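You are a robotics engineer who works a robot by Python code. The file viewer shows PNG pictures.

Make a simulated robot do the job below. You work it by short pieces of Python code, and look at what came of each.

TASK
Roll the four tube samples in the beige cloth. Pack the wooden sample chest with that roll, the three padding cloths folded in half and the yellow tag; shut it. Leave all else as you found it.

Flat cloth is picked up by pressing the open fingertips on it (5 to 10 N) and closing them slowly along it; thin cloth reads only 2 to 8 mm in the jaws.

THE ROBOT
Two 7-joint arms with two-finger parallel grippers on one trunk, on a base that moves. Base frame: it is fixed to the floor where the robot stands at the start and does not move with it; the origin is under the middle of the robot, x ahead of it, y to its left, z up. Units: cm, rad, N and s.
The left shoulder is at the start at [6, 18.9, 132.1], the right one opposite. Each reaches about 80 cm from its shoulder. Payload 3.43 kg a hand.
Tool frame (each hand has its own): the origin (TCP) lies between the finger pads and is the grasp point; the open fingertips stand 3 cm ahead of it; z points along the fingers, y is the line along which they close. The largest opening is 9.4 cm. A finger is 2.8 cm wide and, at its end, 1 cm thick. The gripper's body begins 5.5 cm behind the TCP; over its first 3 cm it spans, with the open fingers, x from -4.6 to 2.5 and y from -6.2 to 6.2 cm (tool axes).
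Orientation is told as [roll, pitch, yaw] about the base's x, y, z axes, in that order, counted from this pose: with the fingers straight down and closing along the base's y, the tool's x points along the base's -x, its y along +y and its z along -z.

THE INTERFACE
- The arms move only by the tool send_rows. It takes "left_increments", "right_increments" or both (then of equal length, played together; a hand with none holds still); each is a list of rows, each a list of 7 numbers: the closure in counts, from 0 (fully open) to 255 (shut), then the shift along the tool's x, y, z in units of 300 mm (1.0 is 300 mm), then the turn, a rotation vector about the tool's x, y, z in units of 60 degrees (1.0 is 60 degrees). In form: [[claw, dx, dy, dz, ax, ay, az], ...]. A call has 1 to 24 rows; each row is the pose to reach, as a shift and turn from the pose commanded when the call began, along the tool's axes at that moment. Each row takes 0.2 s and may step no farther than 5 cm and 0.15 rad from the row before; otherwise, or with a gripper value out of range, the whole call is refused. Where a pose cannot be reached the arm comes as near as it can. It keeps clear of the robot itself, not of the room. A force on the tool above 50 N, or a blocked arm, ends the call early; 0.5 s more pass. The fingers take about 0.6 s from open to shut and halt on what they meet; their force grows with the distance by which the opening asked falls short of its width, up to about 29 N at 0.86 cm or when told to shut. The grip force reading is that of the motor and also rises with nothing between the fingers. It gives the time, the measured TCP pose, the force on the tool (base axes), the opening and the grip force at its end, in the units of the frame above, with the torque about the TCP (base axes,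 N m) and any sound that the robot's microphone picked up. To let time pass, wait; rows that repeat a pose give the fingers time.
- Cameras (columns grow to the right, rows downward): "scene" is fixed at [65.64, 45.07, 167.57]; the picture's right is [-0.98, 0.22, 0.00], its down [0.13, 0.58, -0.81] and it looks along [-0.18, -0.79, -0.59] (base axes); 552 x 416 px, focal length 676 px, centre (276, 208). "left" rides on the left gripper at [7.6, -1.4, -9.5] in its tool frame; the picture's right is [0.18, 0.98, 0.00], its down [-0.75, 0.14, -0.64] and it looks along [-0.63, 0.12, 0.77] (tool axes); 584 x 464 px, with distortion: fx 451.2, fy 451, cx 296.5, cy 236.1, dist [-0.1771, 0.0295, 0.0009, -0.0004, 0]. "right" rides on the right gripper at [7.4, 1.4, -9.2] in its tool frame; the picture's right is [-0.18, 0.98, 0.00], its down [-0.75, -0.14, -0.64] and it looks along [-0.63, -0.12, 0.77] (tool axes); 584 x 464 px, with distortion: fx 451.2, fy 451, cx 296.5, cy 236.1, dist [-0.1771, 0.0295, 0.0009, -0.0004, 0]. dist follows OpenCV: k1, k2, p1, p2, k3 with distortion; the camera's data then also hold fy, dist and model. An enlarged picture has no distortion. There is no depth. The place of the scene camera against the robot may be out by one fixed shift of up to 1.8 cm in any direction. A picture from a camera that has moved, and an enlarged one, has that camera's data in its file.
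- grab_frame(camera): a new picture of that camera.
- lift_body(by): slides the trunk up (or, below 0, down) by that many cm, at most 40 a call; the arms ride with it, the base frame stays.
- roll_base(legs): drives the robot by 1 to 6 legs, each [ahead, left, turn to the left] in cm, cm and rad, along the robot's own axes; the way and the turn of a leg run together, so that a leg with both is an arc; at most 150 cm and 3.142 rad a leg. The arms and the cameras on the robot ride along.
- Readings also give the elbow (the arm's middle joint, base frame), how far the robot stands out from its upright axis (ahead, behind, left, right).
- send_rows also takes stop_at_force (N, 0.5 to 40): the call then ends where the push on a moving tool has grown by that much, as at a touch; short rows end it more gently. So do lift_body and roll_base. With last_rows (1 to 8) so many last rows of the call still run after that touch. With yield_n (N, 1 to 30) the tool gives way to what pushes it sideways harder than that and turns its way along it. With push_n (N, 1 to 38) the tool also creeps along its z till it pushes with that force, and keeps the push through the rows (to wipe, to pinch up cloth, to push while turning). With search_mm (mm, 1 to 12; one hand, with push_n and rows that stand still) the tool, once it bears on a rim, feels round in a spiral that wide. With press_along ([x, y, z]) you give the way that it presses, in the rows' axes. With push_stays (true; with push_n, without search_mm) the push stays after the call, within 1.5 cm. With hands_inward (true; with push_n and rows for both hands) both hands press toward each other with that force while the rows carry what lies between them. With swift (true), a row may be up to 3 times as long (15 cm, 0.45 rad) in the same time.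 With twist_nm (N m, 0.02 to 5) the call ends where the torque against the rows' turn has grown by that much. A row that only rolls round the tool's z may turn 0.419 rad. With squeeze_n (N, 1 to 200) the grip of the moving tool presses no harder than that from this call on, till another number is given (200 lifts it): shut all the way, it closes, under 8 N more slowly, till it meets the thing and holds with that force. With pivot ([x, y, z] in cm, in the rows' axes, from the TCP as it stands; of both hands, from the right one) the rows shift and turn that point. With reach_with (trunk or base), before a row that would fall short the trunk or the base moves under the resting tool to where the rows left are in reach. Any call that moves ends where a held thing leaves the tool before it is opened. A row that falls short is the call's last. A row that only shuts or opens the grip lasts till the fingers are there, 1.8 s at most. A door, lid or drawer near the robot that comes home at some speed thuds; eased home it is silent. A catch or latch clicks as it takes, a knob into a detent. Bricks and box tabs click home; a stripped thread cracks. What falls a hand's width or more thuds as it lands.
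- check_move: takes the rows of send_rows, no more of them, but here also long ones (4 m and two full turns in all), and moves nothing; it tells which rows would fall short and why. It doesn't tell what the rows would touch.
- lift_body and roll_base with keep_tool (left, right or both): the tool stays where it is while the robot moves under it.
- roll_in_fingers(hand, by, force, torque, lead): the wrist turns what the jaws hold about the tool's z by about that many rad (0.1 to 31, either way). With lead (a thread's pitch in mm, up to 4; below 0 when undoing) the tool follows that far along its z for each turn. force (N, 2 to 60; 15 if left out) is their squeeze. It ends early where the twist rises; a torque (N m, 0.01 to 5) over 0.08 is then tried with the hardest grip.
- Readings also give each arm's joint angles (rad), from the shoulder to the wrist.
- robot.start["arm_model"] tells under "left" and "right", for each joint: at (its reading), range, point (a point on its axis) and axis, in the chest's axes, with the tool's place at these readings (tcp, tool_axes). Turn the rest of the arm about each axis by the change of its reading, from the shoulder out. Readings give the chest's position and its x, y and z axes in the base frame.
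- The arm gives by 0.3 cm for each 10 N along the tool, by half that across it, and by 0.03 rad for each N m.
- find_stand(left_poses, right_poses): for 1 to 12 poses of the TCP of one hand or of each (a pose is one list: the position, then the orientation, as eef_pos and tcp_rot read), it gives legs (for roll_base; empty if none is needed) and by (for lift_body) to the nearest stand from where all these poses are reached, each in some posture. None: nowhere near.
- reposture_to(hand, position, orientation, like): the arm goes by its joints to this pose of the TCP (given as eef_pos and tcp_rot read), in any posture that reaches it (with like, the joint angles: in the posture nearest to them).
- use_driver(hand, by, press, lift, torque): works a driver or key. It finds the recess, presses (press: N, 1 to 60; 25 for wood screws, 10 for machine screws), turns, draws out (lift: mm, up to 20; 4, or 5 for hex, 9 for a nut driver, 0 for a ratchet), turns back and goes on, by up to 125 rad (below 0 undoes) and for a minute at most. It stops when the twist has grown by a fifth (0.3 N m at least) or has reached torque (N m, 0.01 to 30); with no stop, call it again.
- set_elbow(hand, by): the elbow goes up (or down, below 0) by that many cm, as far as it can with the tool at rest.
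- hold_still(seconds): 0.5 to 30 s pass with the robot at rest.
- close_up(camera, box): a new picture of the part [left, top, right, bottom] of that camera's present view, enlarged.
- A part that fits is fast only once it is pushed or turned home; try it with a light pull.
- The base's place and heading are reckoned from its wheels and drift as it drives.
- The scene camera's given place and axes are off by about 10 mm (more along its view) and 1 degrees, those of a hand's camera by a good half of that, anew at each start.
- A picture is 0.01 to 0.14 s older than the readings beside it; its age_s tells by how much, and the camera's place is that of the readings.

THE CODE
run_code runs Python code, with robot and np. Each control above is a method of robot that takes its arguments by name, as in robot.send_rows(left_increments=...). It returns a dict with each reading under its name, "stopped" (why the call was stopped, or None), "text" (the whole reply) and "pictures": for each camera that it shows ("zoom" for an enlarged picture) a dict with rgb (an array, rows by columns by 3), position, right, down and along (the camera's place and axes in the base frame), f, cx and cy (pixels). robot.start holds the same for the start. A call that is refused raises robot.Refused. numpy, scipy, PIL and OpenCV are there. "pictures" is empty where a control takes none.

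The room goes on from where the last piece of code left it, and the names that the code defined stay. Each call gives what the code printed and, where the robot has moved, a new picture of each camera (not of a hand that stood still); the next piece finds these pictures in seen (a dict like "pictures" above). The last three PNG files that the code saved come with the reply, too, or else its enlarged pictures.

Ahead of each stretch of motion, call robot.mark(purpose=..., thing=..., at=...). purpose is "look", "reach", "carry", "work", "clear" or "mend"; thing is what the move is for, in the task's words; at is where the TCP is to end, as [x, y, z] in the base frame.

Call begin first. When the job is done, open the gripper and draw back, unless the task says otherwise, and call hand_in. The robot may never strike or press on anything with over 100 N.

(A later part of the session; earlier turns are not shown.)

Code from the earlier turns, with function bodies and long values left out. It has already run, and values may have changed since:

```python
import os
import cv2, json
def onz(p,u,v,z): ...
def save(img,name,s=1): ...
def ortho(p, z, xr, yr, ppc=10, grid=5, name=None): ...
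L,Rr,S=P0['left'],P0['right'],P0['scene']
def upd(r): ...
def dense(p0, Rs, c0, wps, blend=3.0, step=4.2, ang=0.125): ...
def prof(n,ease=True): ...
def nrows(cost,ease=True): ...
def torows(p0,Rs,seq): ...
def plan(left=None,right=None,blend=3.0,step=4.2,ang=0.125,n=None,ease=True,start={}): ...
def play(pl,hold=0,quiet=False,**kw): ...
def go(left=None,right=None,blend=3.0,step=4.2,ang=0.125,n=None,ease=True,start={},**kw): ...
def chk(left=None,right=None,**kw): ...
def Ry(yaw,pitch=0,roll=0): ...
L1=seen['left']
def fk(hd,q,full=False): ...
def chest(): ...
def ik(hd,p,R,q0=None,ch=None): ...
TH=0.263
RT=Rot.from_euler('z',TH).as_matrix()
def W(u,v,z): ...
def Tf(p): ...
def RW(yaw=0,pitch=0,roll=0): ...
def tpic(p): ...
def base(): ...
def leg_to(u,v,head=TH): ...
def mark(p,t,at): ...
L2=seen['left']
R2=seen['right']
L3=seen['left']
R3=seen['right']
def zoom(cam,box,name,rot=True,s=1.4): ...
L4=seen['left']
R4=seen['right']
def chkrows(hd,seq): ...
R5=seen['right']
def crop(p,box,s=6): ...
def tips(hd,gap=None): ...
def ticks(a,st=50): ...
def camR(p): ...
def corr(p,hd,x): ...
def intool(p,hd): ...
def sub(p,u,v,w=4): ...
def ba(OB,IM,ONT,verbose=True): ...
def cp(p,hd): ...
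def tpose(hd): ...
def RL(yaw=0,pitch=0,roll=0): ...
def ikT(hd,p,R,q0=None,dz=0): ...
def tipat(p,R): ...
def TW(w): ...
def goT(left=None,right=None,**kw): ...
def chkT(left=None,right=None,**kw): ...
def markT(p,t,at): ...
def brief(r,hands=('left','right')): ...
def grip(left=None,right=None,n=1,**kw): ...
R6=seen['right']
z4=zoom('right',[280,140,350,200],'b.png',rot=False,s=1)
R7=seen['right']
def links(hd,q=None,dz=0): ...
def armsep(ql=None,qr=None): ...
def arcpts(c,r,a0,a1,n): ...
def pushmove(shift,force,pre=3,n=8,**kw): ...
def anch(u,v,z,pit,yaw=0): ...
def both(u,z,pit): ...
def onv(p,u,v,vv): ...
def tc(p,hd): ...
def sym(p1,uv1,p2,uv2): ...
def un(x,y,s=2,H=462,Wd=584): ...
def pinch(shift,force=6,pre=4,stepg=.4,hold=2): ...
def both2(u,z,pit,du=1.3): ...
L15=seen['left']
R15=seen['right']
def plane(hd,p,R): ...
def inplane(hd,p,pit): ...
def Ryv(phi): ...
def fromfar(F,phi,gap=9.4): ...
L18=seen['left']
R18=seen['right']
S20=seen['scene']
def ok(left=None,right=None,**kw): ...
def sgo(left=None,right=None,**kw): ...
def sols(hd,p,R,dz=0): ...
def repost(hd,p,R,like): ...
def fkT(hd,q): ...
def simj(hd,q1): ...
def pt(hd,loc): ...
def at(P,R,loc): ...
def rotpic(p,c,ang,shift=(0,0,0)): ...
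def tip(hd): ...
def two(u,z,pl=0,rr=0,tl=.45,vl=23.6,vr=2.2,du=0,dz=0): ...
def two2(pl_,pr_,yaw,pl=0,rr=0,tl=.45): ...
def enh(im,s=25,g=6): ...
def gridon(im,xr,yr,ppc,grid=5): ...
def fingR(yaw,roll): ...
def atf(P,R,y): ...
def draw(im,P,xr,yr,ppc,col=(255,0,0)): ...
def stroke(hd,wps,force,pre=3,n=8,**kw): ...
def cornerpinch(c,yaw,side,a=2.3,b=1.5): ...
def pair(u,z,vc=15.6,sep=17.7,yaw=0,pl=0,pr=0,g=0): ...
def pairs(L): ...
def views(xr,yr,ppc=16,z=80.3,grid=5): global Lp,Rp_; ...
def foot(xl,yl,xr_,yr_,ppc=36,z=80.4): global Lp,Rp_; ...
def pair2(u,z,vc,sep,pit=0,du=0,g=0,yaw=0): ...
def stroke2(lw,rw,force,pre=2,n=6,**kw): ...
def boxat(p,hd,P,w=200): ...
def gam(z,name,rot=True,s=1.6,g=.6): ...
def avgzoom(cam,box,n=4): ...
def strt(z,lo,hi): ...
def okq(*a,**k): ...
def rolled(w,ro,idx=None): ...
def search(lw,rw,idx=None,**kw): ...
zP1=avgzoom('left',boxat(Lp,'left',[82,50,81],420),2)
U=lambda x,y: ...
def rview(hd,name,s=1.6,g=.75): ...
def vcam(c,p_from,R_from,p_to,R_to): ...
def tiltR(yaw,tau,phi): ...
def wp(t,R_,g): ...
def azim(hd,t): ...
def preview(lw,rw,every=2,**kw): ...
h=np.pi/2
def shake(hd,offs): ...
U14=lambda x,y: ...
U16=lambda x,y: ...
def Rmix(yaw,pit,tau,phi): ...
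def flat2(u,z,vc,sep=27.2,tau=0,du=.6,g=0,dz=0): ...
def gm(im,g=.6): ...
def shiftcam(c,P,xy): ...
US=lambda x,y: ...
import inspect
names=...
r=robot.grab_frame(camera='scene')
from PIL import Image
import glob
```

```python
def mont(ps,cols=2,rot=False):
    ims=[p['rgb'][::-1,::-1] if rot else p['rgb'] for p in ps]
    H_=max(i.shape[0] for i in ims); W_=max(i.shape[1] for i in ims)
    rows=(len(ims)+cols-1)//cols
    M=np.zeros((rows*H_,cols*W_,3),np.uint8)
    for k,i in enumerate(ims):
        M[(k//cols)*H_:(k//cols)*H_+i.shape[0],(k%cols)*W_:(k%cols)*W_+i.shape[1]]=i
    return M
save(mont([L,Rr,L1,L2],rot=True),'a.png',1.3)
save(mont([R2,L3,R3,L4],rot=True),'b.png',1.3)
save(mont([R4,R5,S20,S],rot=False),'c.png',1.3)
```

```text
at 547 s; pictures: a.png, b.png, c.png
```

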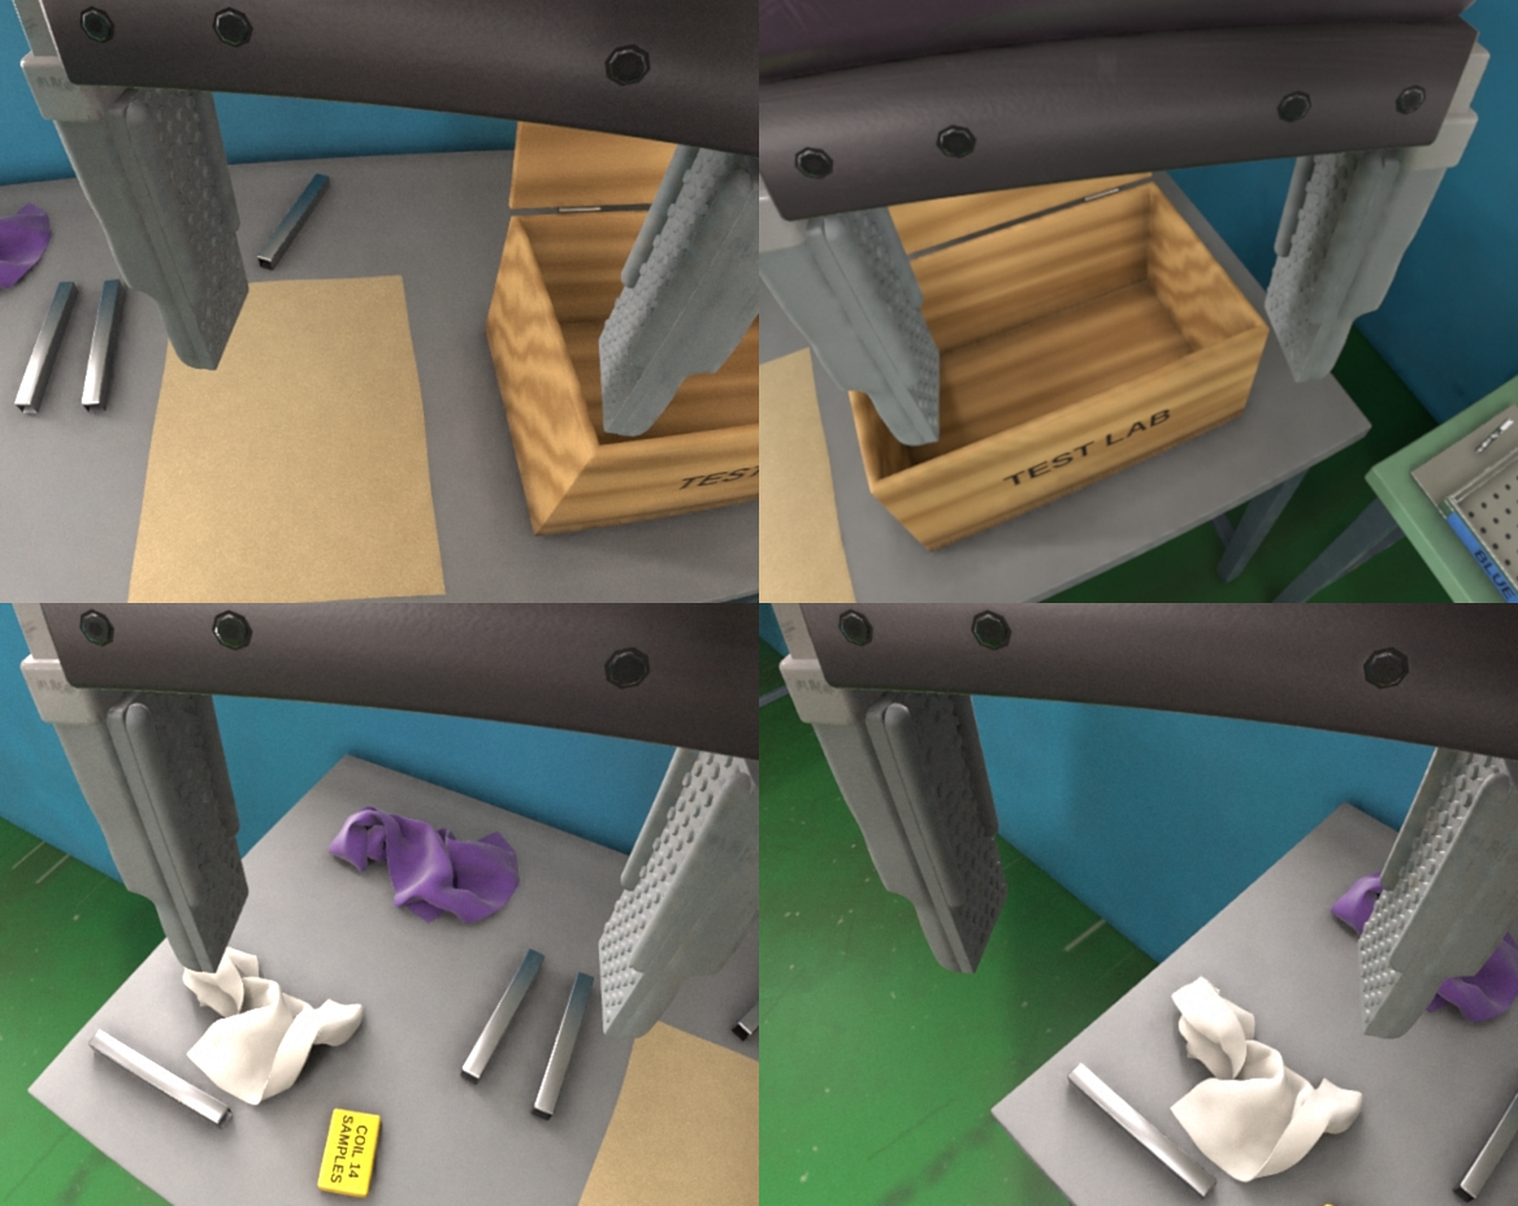

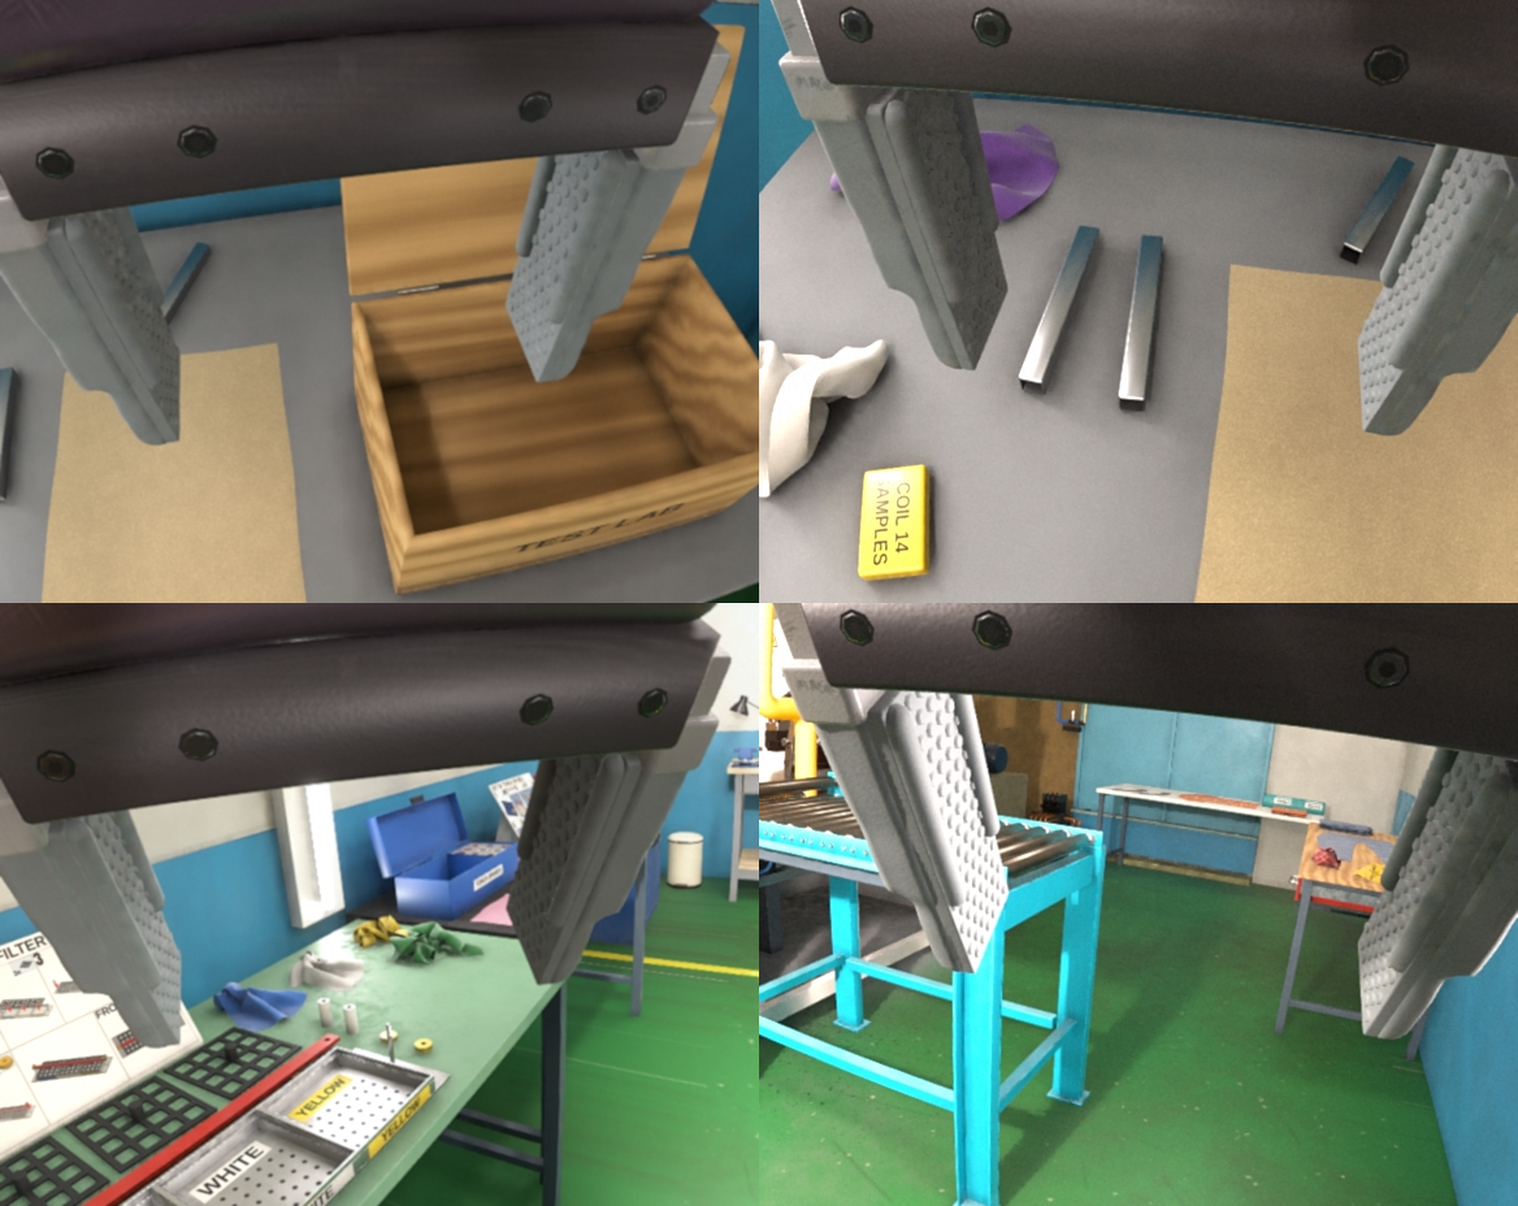

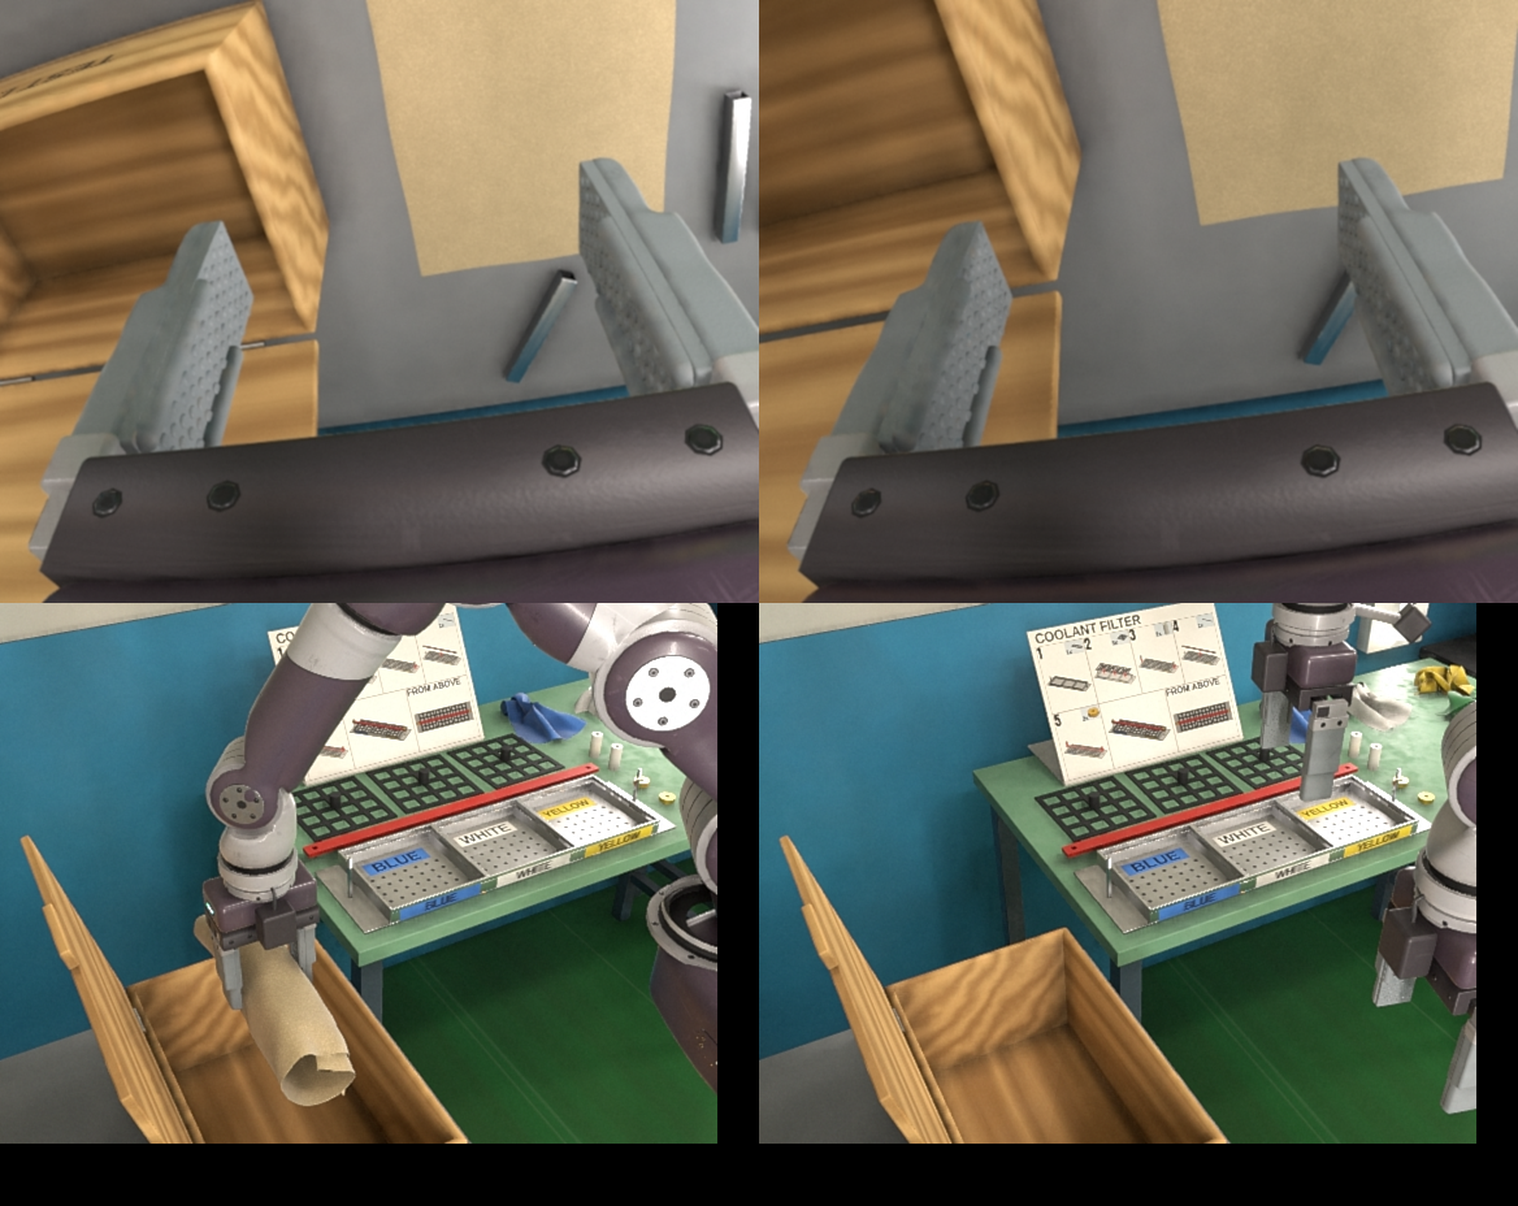

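```python
def legs_via(pts):
    b=base().copy(); out=[]
    for (u_,v_,hT) in pts:
        g=W(u_,v_,0)[:2]; hd_=hT+TH
        d=g-b[:2]; c,s=np.cos(b[2]),np.sin(b[2])
        dl=np.array([c*d[0]+s*d[1],-s*d[0]+c*d[1]]); a=hd_-b[2]
        if abs(a)>1e-3:
            M=np.array([[np.sin(a),-(1-np.cos(a))],[1-np.cos(a),np.sin(a)]])/a
            dl=np.linalg.solve(M,dl)
        out.append([float(dl[0]),float(dl[1]),float(a)]); b=np.array([g[0],g[1],hd_])
    return out
print(legs_via([(-26,-24,-0.6)]), leg_to(-26,-24,TH-0.6))
lg=legs_via([(-26,-24,-0.6),(-63,-36,-h)]); print(lg)
markT('reach','third padding cloth',(-80,-69,110))
r=robot.roll_base(legs=lg); upd(r); brief(r); print(r['text'][-700:])
b=base(); print(Tf(np.array([b[0],b[1],0])), b[2]-TH)
```

```text
[[-38.03530638662764, -7.559537549479056, -0.594]] [-38.03530638662764, -7.559537549479056, -0.594]
[[-38.03530638662764, -7.559537549479056, -0.594], [-6.9173211393103005, -39.87221158882153, -0.9707963267948967]]
t 554.8 stopped: stopped in leg 2: the robot was blocked (the scanner: something stands in the base's way); the commanded pose is now the measured one
  left T [-23.13 -61.27 110.03] [-0.004  0.082 -1.382] F [ 0.1 -0.   0.1] gap 4.9 g 0.1 q [-0.51  0.66  0.    2.2   0.06  0.35  0.15]
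  right T [-40.94 -70.16 109.94] [ 0.002  0.082 -0.774] F [-0.3  0.1  0.3] gap 4.9 g 0.1 q [-0.1   0.19  0.72  1.96 -0.04  0.36 -0.17]
   ['stops so far: 1', "stopped in leg 2: the robot was blocked (the scanner: something stands in the base's way); the commanded pose is now the measured one"]
1.29, -78.39, 109.94]
right_tcp_rot: [0.002, 0.082, -0.511]
right_contact_force: [-0.3, 0.0, 0.3]
right_wrist_torque: [0.01, -0.01, 0.0]
right_finger_gap: 4.9
right_finger_force: 0.1
right_joint angles: [-0.098, 0.188, 0.721, 1.957, -0.045, 0.356, -0.168]
right_elbow: [-27.99, -72.01, 155.5]
trunk travel left (down, up): [-90.1, 8.9]
robot x, y, heading: [-31.49, -42.93, -0.817]
stands out: [40.0, 26.0, 28.0, 26.0]
chest position: [-31.43, -43.23, 132.88]
chest axes: [[0.6833, -0.7301, -0.0013], [0.7301, 0.6833, 0.0005], [0.0006, -0.0013, 1.0]]
stops so far: 1
stopped in leg 2: the robot was blocked (the scanner: something stands in the base's way); the commanded pose is now the measured one
[-41.568 -33.267   0.   ] -1.08
at 555 s; pictures: scene, right, left
```

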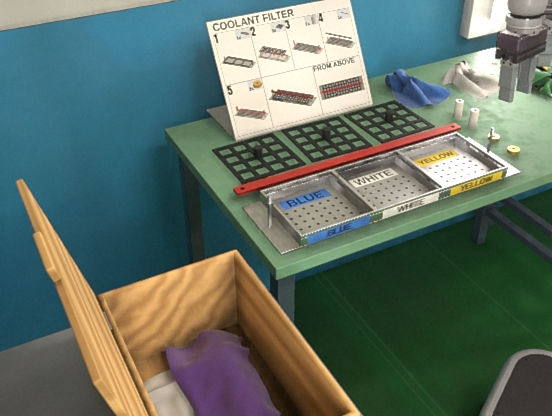

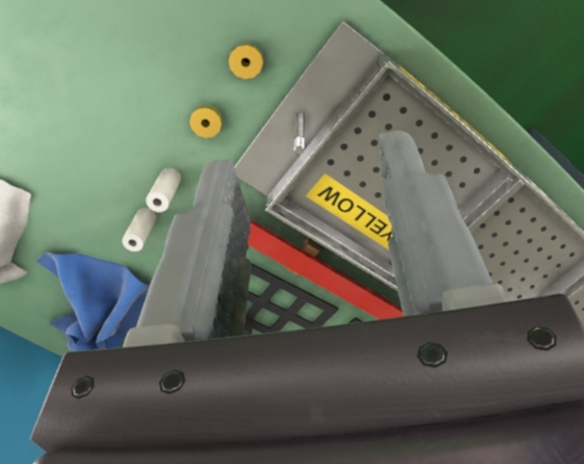

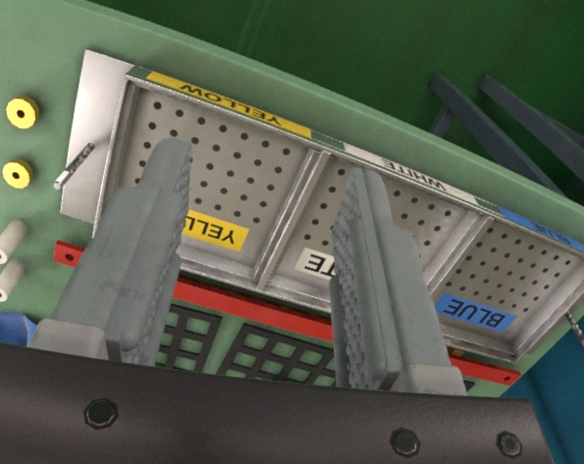

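```python
save(mont([R6,R7,z4,L15],rot=True),'a.png',1.3)
im=R3['rgb'][::-1,::-1]
save(cv2.resize(np.ascontiguousarray(im[130:350,150:460]),None,fx=4,fy=4,interpolation=cv2.INTER_CUBIC),'b.png',1)
save(mont([R15,R18,L18,zP1],rot=True),'c.png',1.3)
```

```text
at 555 s; pictures: a.png, b.png, c.png
```

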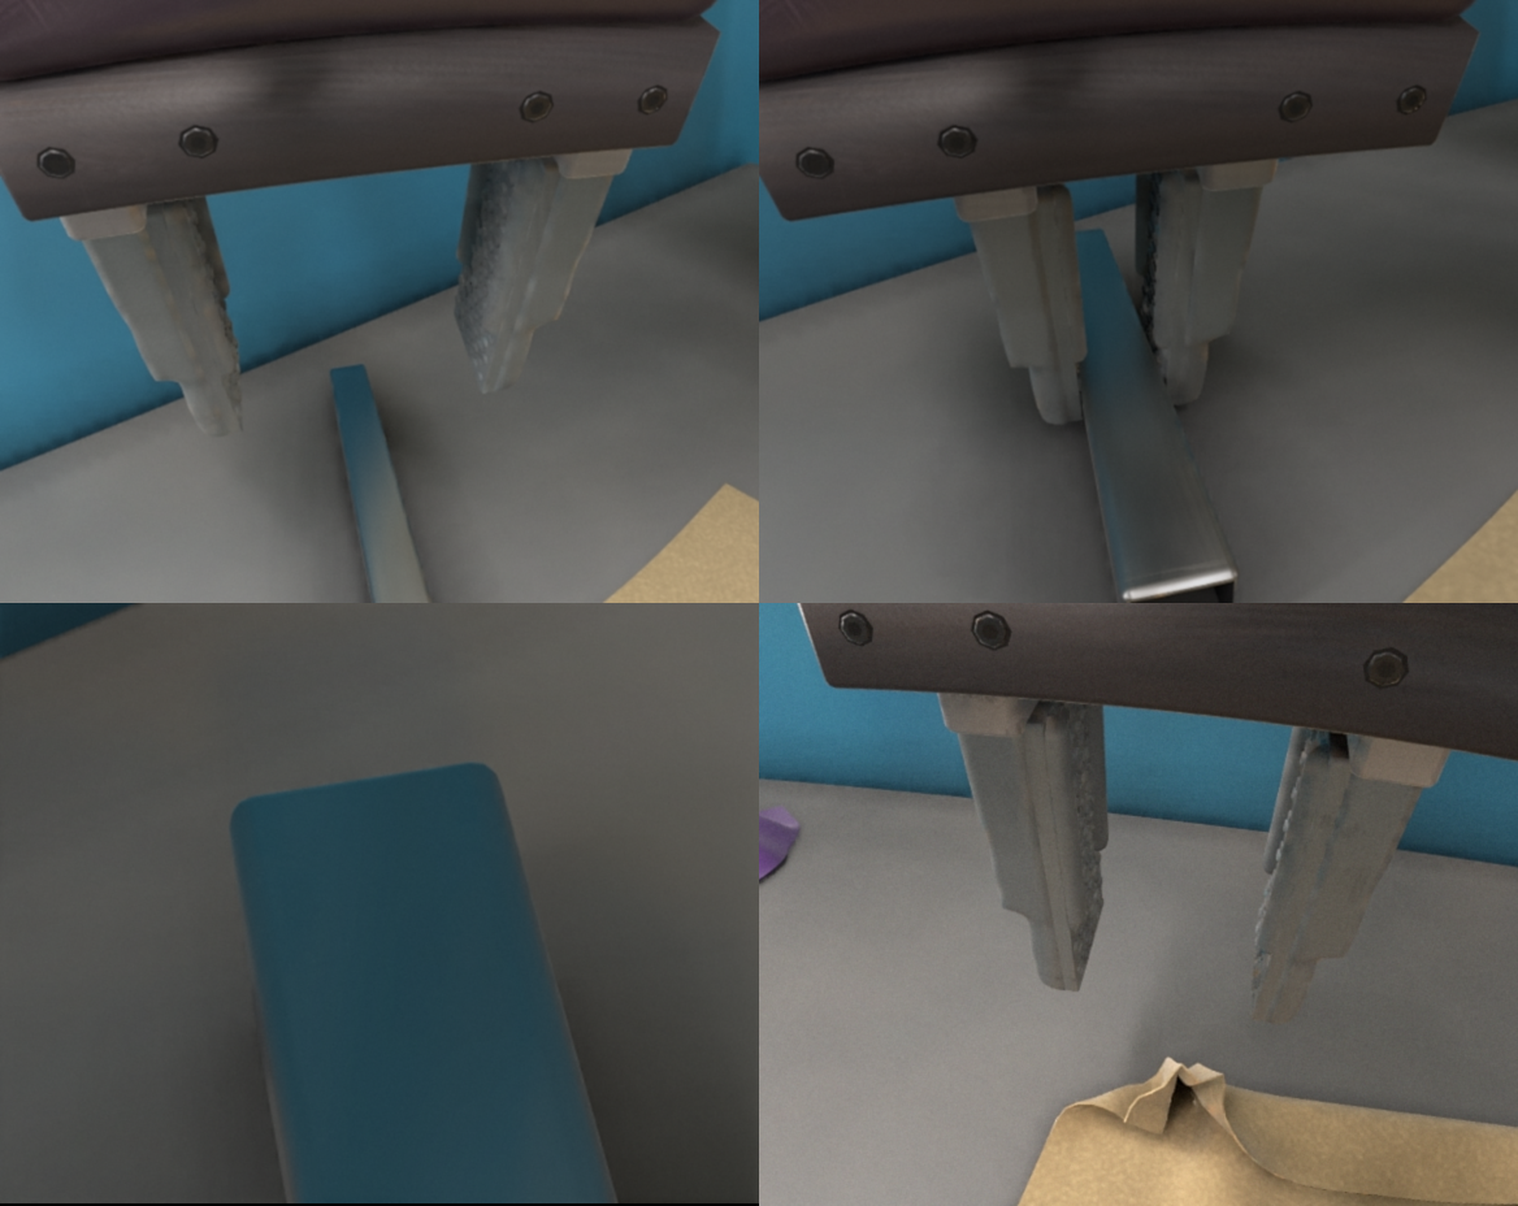

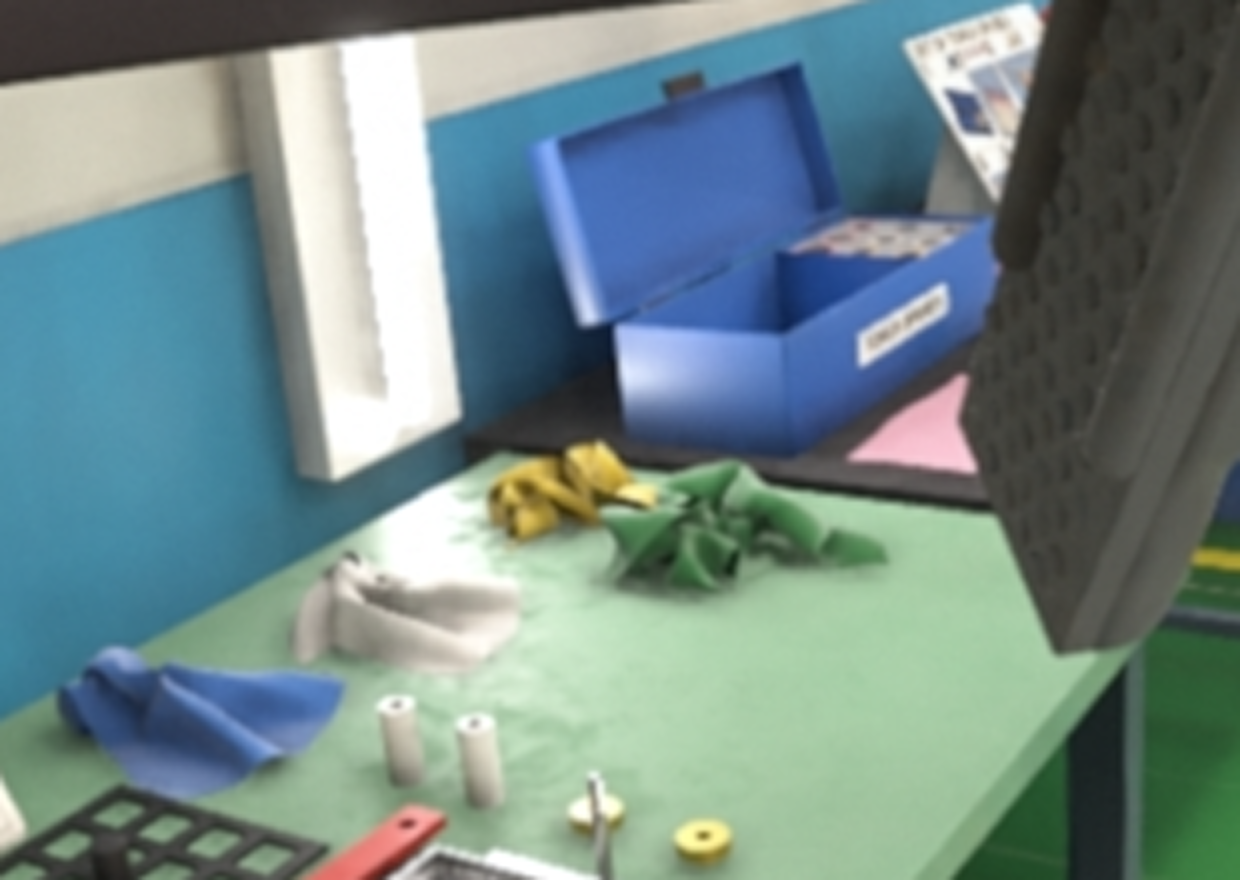

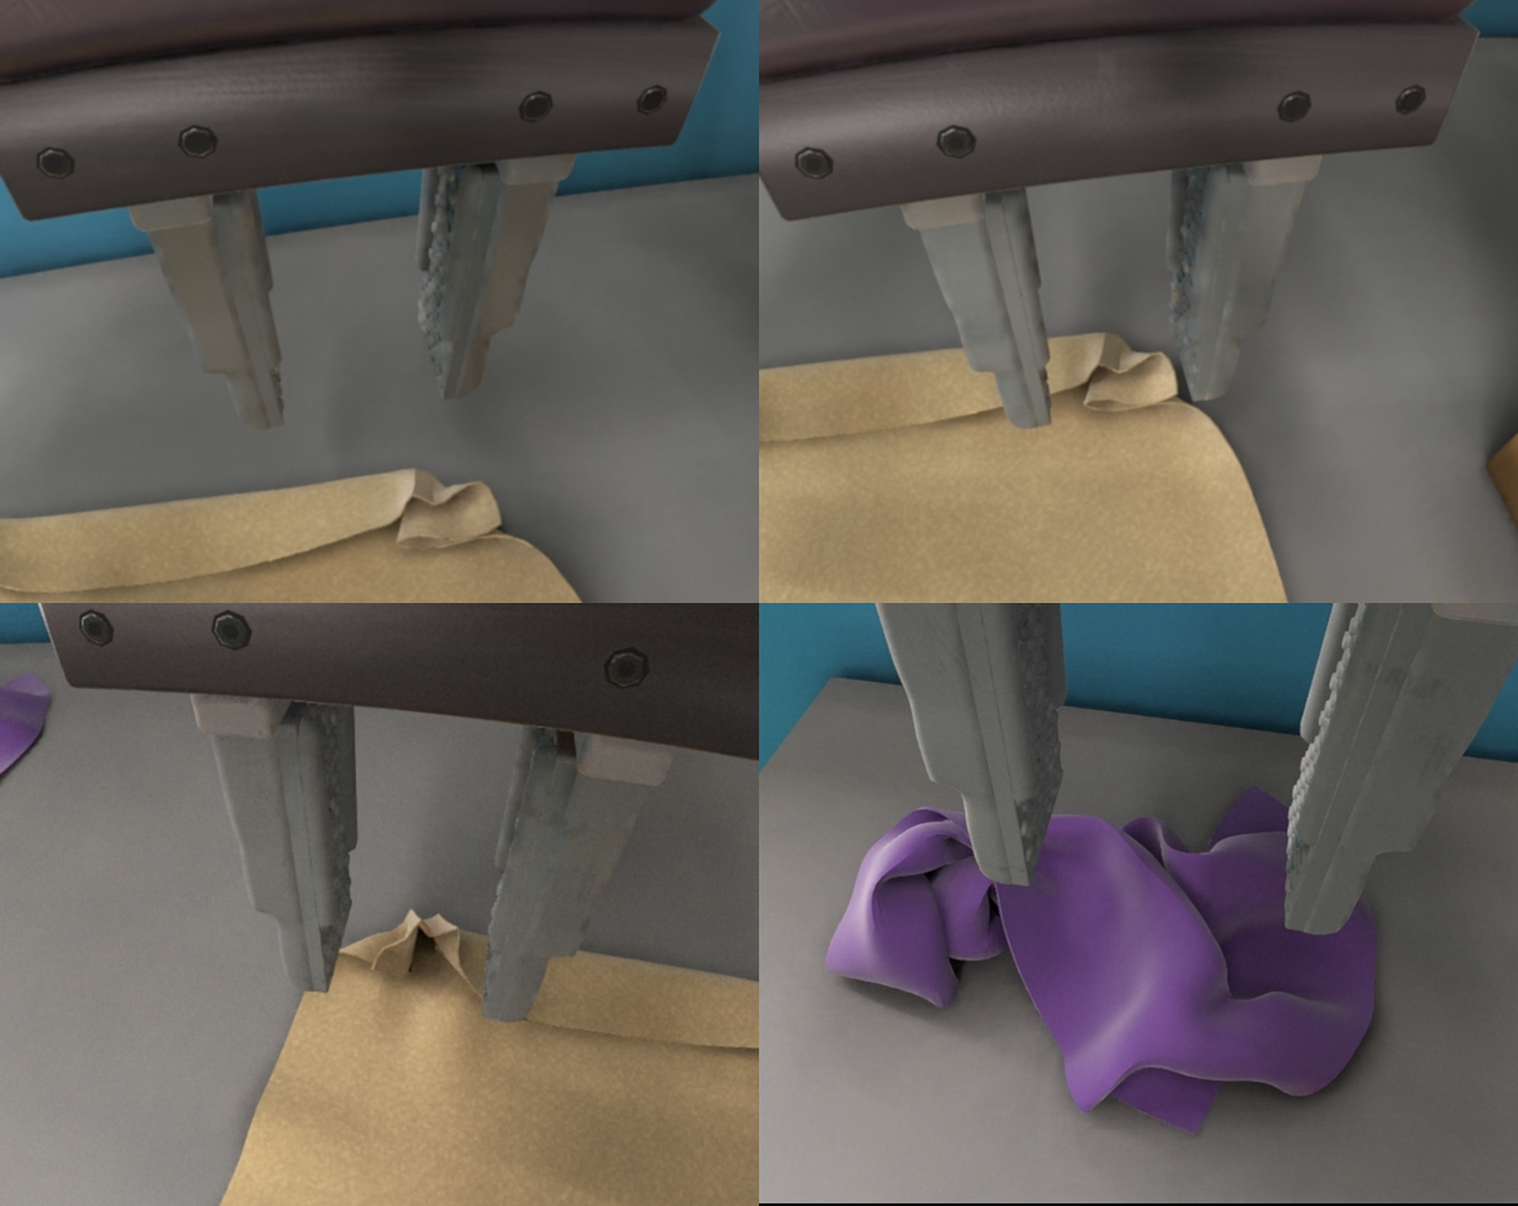

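```python
b=base(); lg=legs_via([(-67,-30.0,b[2]-TH)]); print(lg)
markT('reach','third padding cloth',(-66,-67,110))
r=robot.roll_base(legs=lg); upd(r); brief(r)
b=base(); print(Tf(np.array([b[0],b[1],0])), b[2]-TH)
Rg0=RL(-1.45,-0.1)
print(ikT('right',np.array([-80,-78,106.]),Rg0))
print(okq(None,[((-80,-78,106),Rg0,6)]))
```

```text
[[-14.868231893144294, -20.890005991907834, -1.1102230246251565e-16]]
t 556.9 stopped: stopped in leg 1: the robot was blocked (the scanner: something stands in the base's way); the commanded pose is now the measured one
  left T [-23.25 -61.23 110.06] [-0.004  0.082 -1.382] F [0.4 0.4 0.5] gap 4.9 g 0.1 q [-0.51  0.66  0.    2.2   0.06  0.35  0.15]
  right T [-41.07 -70.12 109.94] [ 0.002  0.082 -0.774] F [-0.3 -0.   0.2] gap 4.9 g 0.0 q [-0.1   0.19  0.72  1.96 -0.04  0.36 -0.17]
   ['stops so far: 2', "stopped in leg 1: the robot was blocked (the scanner: something stands in the base's way); the commanded pose is now the measured one"]
[-41.936 -33.365   0.   ] -1.0859999999999999
(array([ 1.204,  0.481,  0.709,  1.53 ,  0.212,  0.361, -1.032]), 0.00010271679475182682)
True
at 557 s; pictures: scene
```

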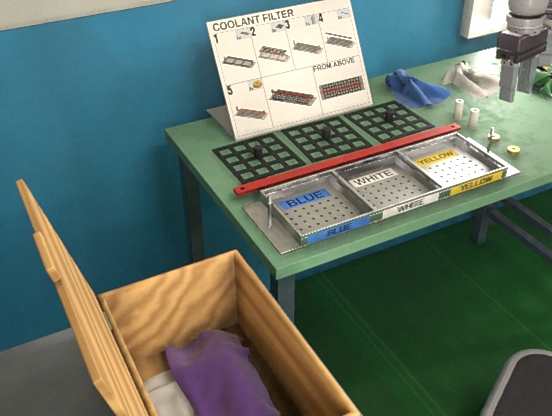

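```python
cR3=cp(R3,'right')
ortho(cR3,0,(-220,20),(-130,60),4,20,name='a.png')
zz_=avgzoom('scene',[400,150,552,416],2); gam(zz_,'b.png',rot=False,s=2,g=0.6)
cs=tpic(seen['scene'])
for z_h in (10,20,30,40):
    print(z_h,[np.round(onz(cs,x,y,z_h),0) for x,y in [(487,412),(510,358),(525,350),(550,352)]])
print(onz(cs,478,243,0), onz(cs,550,230,0))
```

```text
10 [array([-32., -51.,  10.]), array([-52., -63.,  10.]), array([-58., -63.,  10.]), array([-65., -59.,  10.])]
20 [array([-26., -46.,  20.]), array([-44., -57.,  20.]), array([-50., -57.,  20.]), array([-56., -53.,  20.])]
30 [array([-19., -41.,  30.]), array([-36., -51.,  30.]), array([-41., -52.,  30.]), array([-47., -48.,  30.])]
40 [array([-12., -36.,  40.]), array([-28., -46.,  40.]), array([-33., -46.,  40.]), array([-38., -43.,  40.])]
[ -90.745 -118.314    0.   ] [-121.897 -111.182    0.   ]
at 557 s; pictures: a.png, b.png
```

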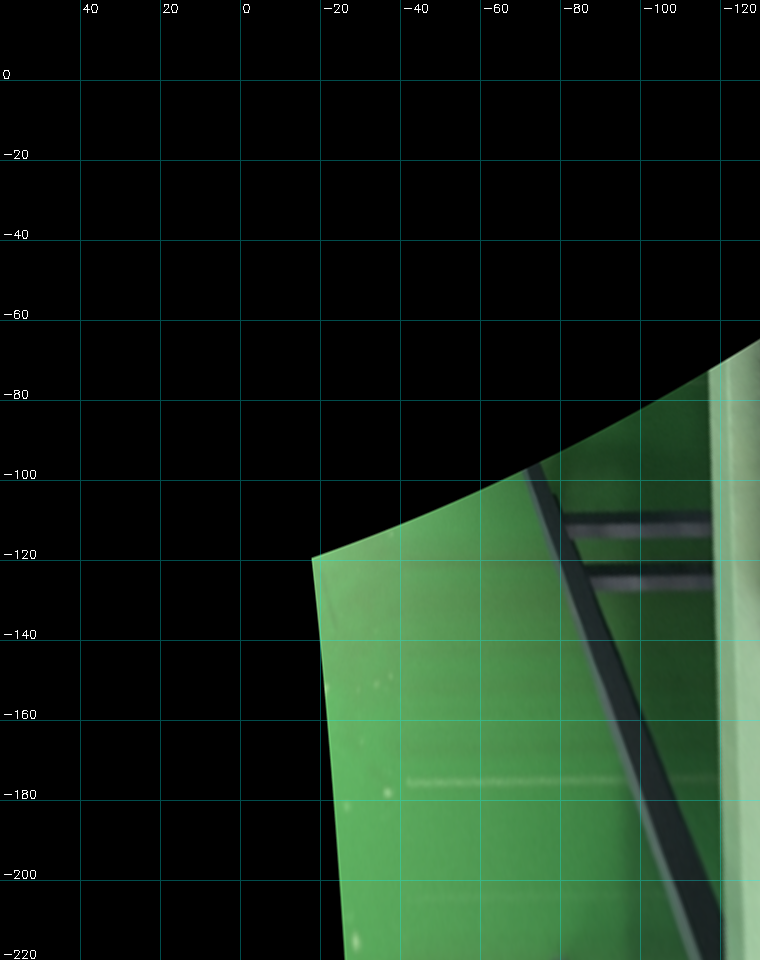

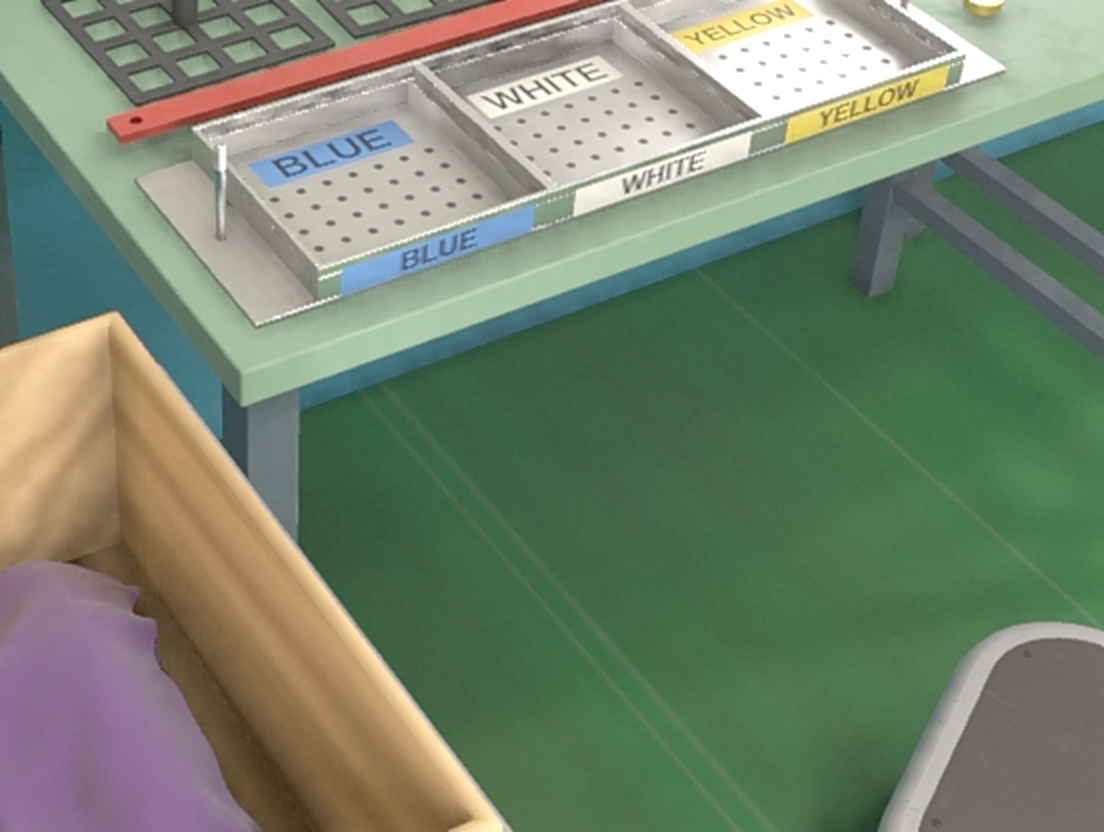

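```python
Rg0=RL(-1.95,-0.05)
rw=[((-69,-80,106),Rg0,8)]
print(ikT('right',np.array(rw[0][0],float),Rg0))
print(ikT('right',np.array([-82,-100,86.]),RL(-1.95,-0.2)))
markT('reach','third padding cloth',rw[0][0])
r=sgo(None,rw)
zG1=avgzoom('right',[0,0,584,464],2); gam(zG1,'a.png',s=2,g=0.8)
```

```text
(array([ 0.881,  0.425,  0.7  ,  1.701,  0.004,  0.266, -0.017]), 1.2723879941721256e-05)
(array([ 0.962,  2.035, -0.216,  0.343,  0.027,  0.745, -0.111]), 1.1503427235283459)
t 560.1 stopped: None
  right T [-68.9  -80.04 106.  ] [-0.002 -0.05  -1.953] F [-0.2 -0.   0.2] gap 7.92 g 0.0 q [ 0.88  0.41  0.71  1.7  -0.    0.26 -0.  ]
   ['stops so far: 2']
at 560 s; pictures: scene, right, a.png
```

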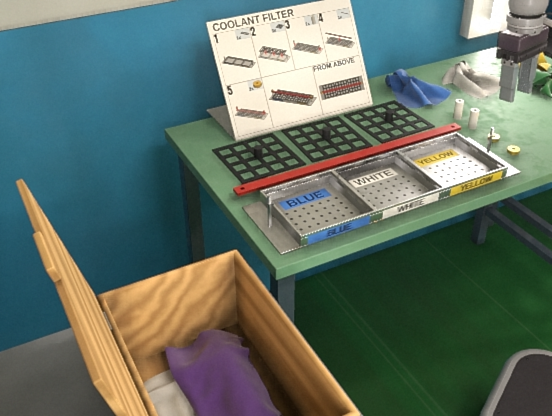

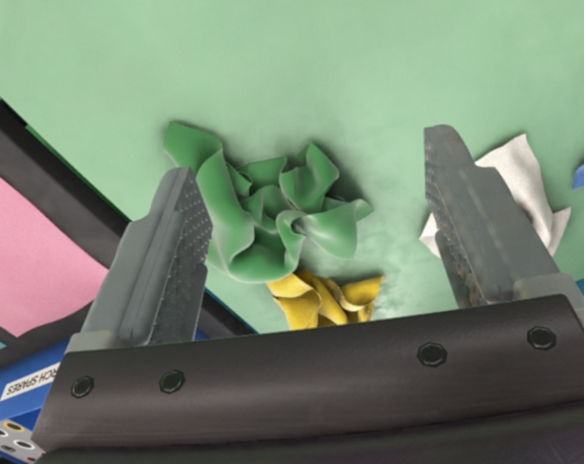

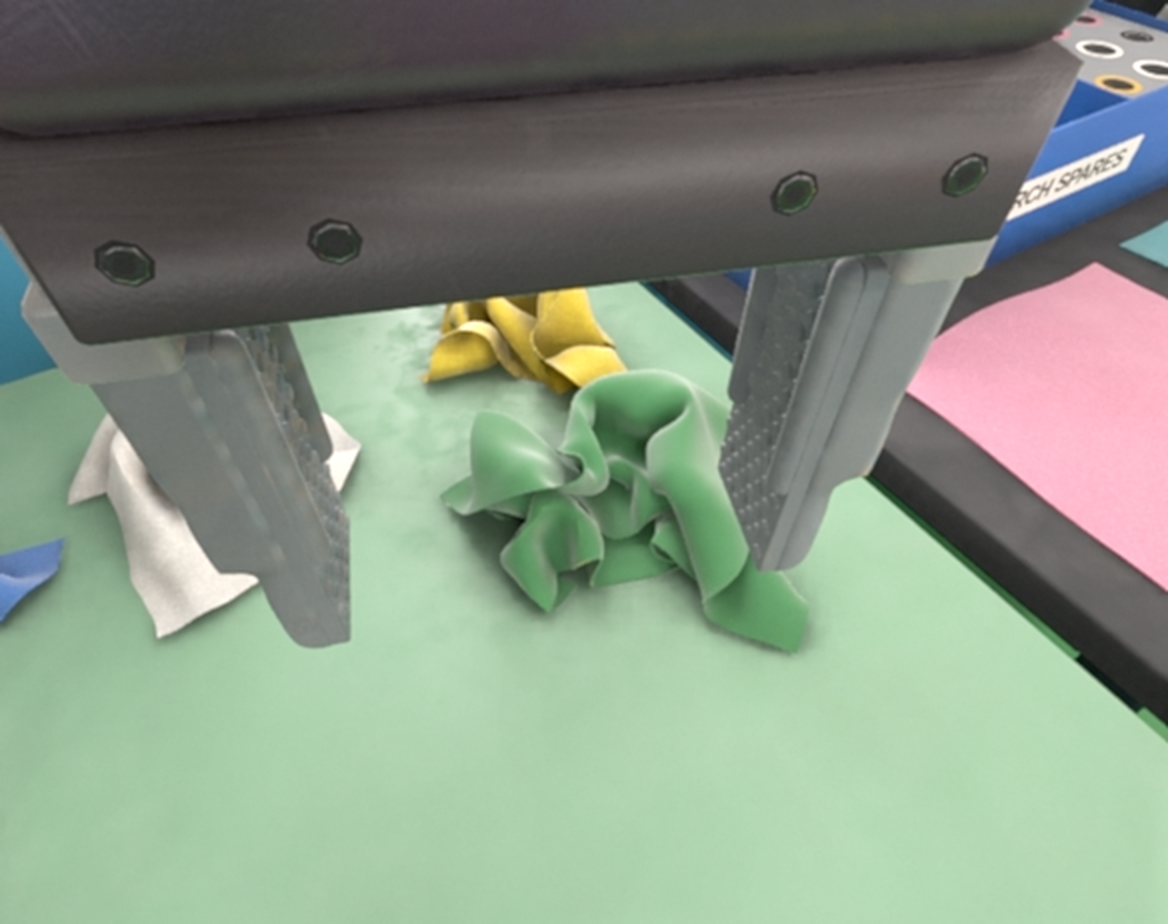

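```python
zG2=avgzoom('right',[150,105,400,300],4); gam(zG2,'a.png',s=2.2,g=0.9)
zG3=avgzoom('right',[230,215,400,345],4); gam(zG3,'b.png',s=2.0,g=0.9)
zG4=avgzoom('right',[410,120,584,270],4); gam(zG4,'c.png',s=1.6,g=1)
cG=cp(zG1,'right')
for x,y in [(797,652),(548,612),(443,497),(650,372),(425,382),(160,636),(70,500),(360,446),(625,368)]:
    print((x,y),np.round(onz(cG,*un(x,y,2),80.5),1))
```

```text
(797, 652) [-84.3 -82.4  80.5]
(548, 612) [-74.9 -91.1  80.5]
(443, 497) [ -73.7 -101.2   80.5]
(650, 372) [ -90.8 -103.7   80.5]
(425, 382) [ -77.2 -111.2   80.5]
(160, 636) [ -57.3 -100.7   80.5]
(70, 500) [ -54.8 -113.    80.5]
(360, 446) [ -71.1 -107.9   80.5]
(625, 368) [ -89.6 -105.    80.5]
at 560 s; pictures: a.png, b.png, c.png
```

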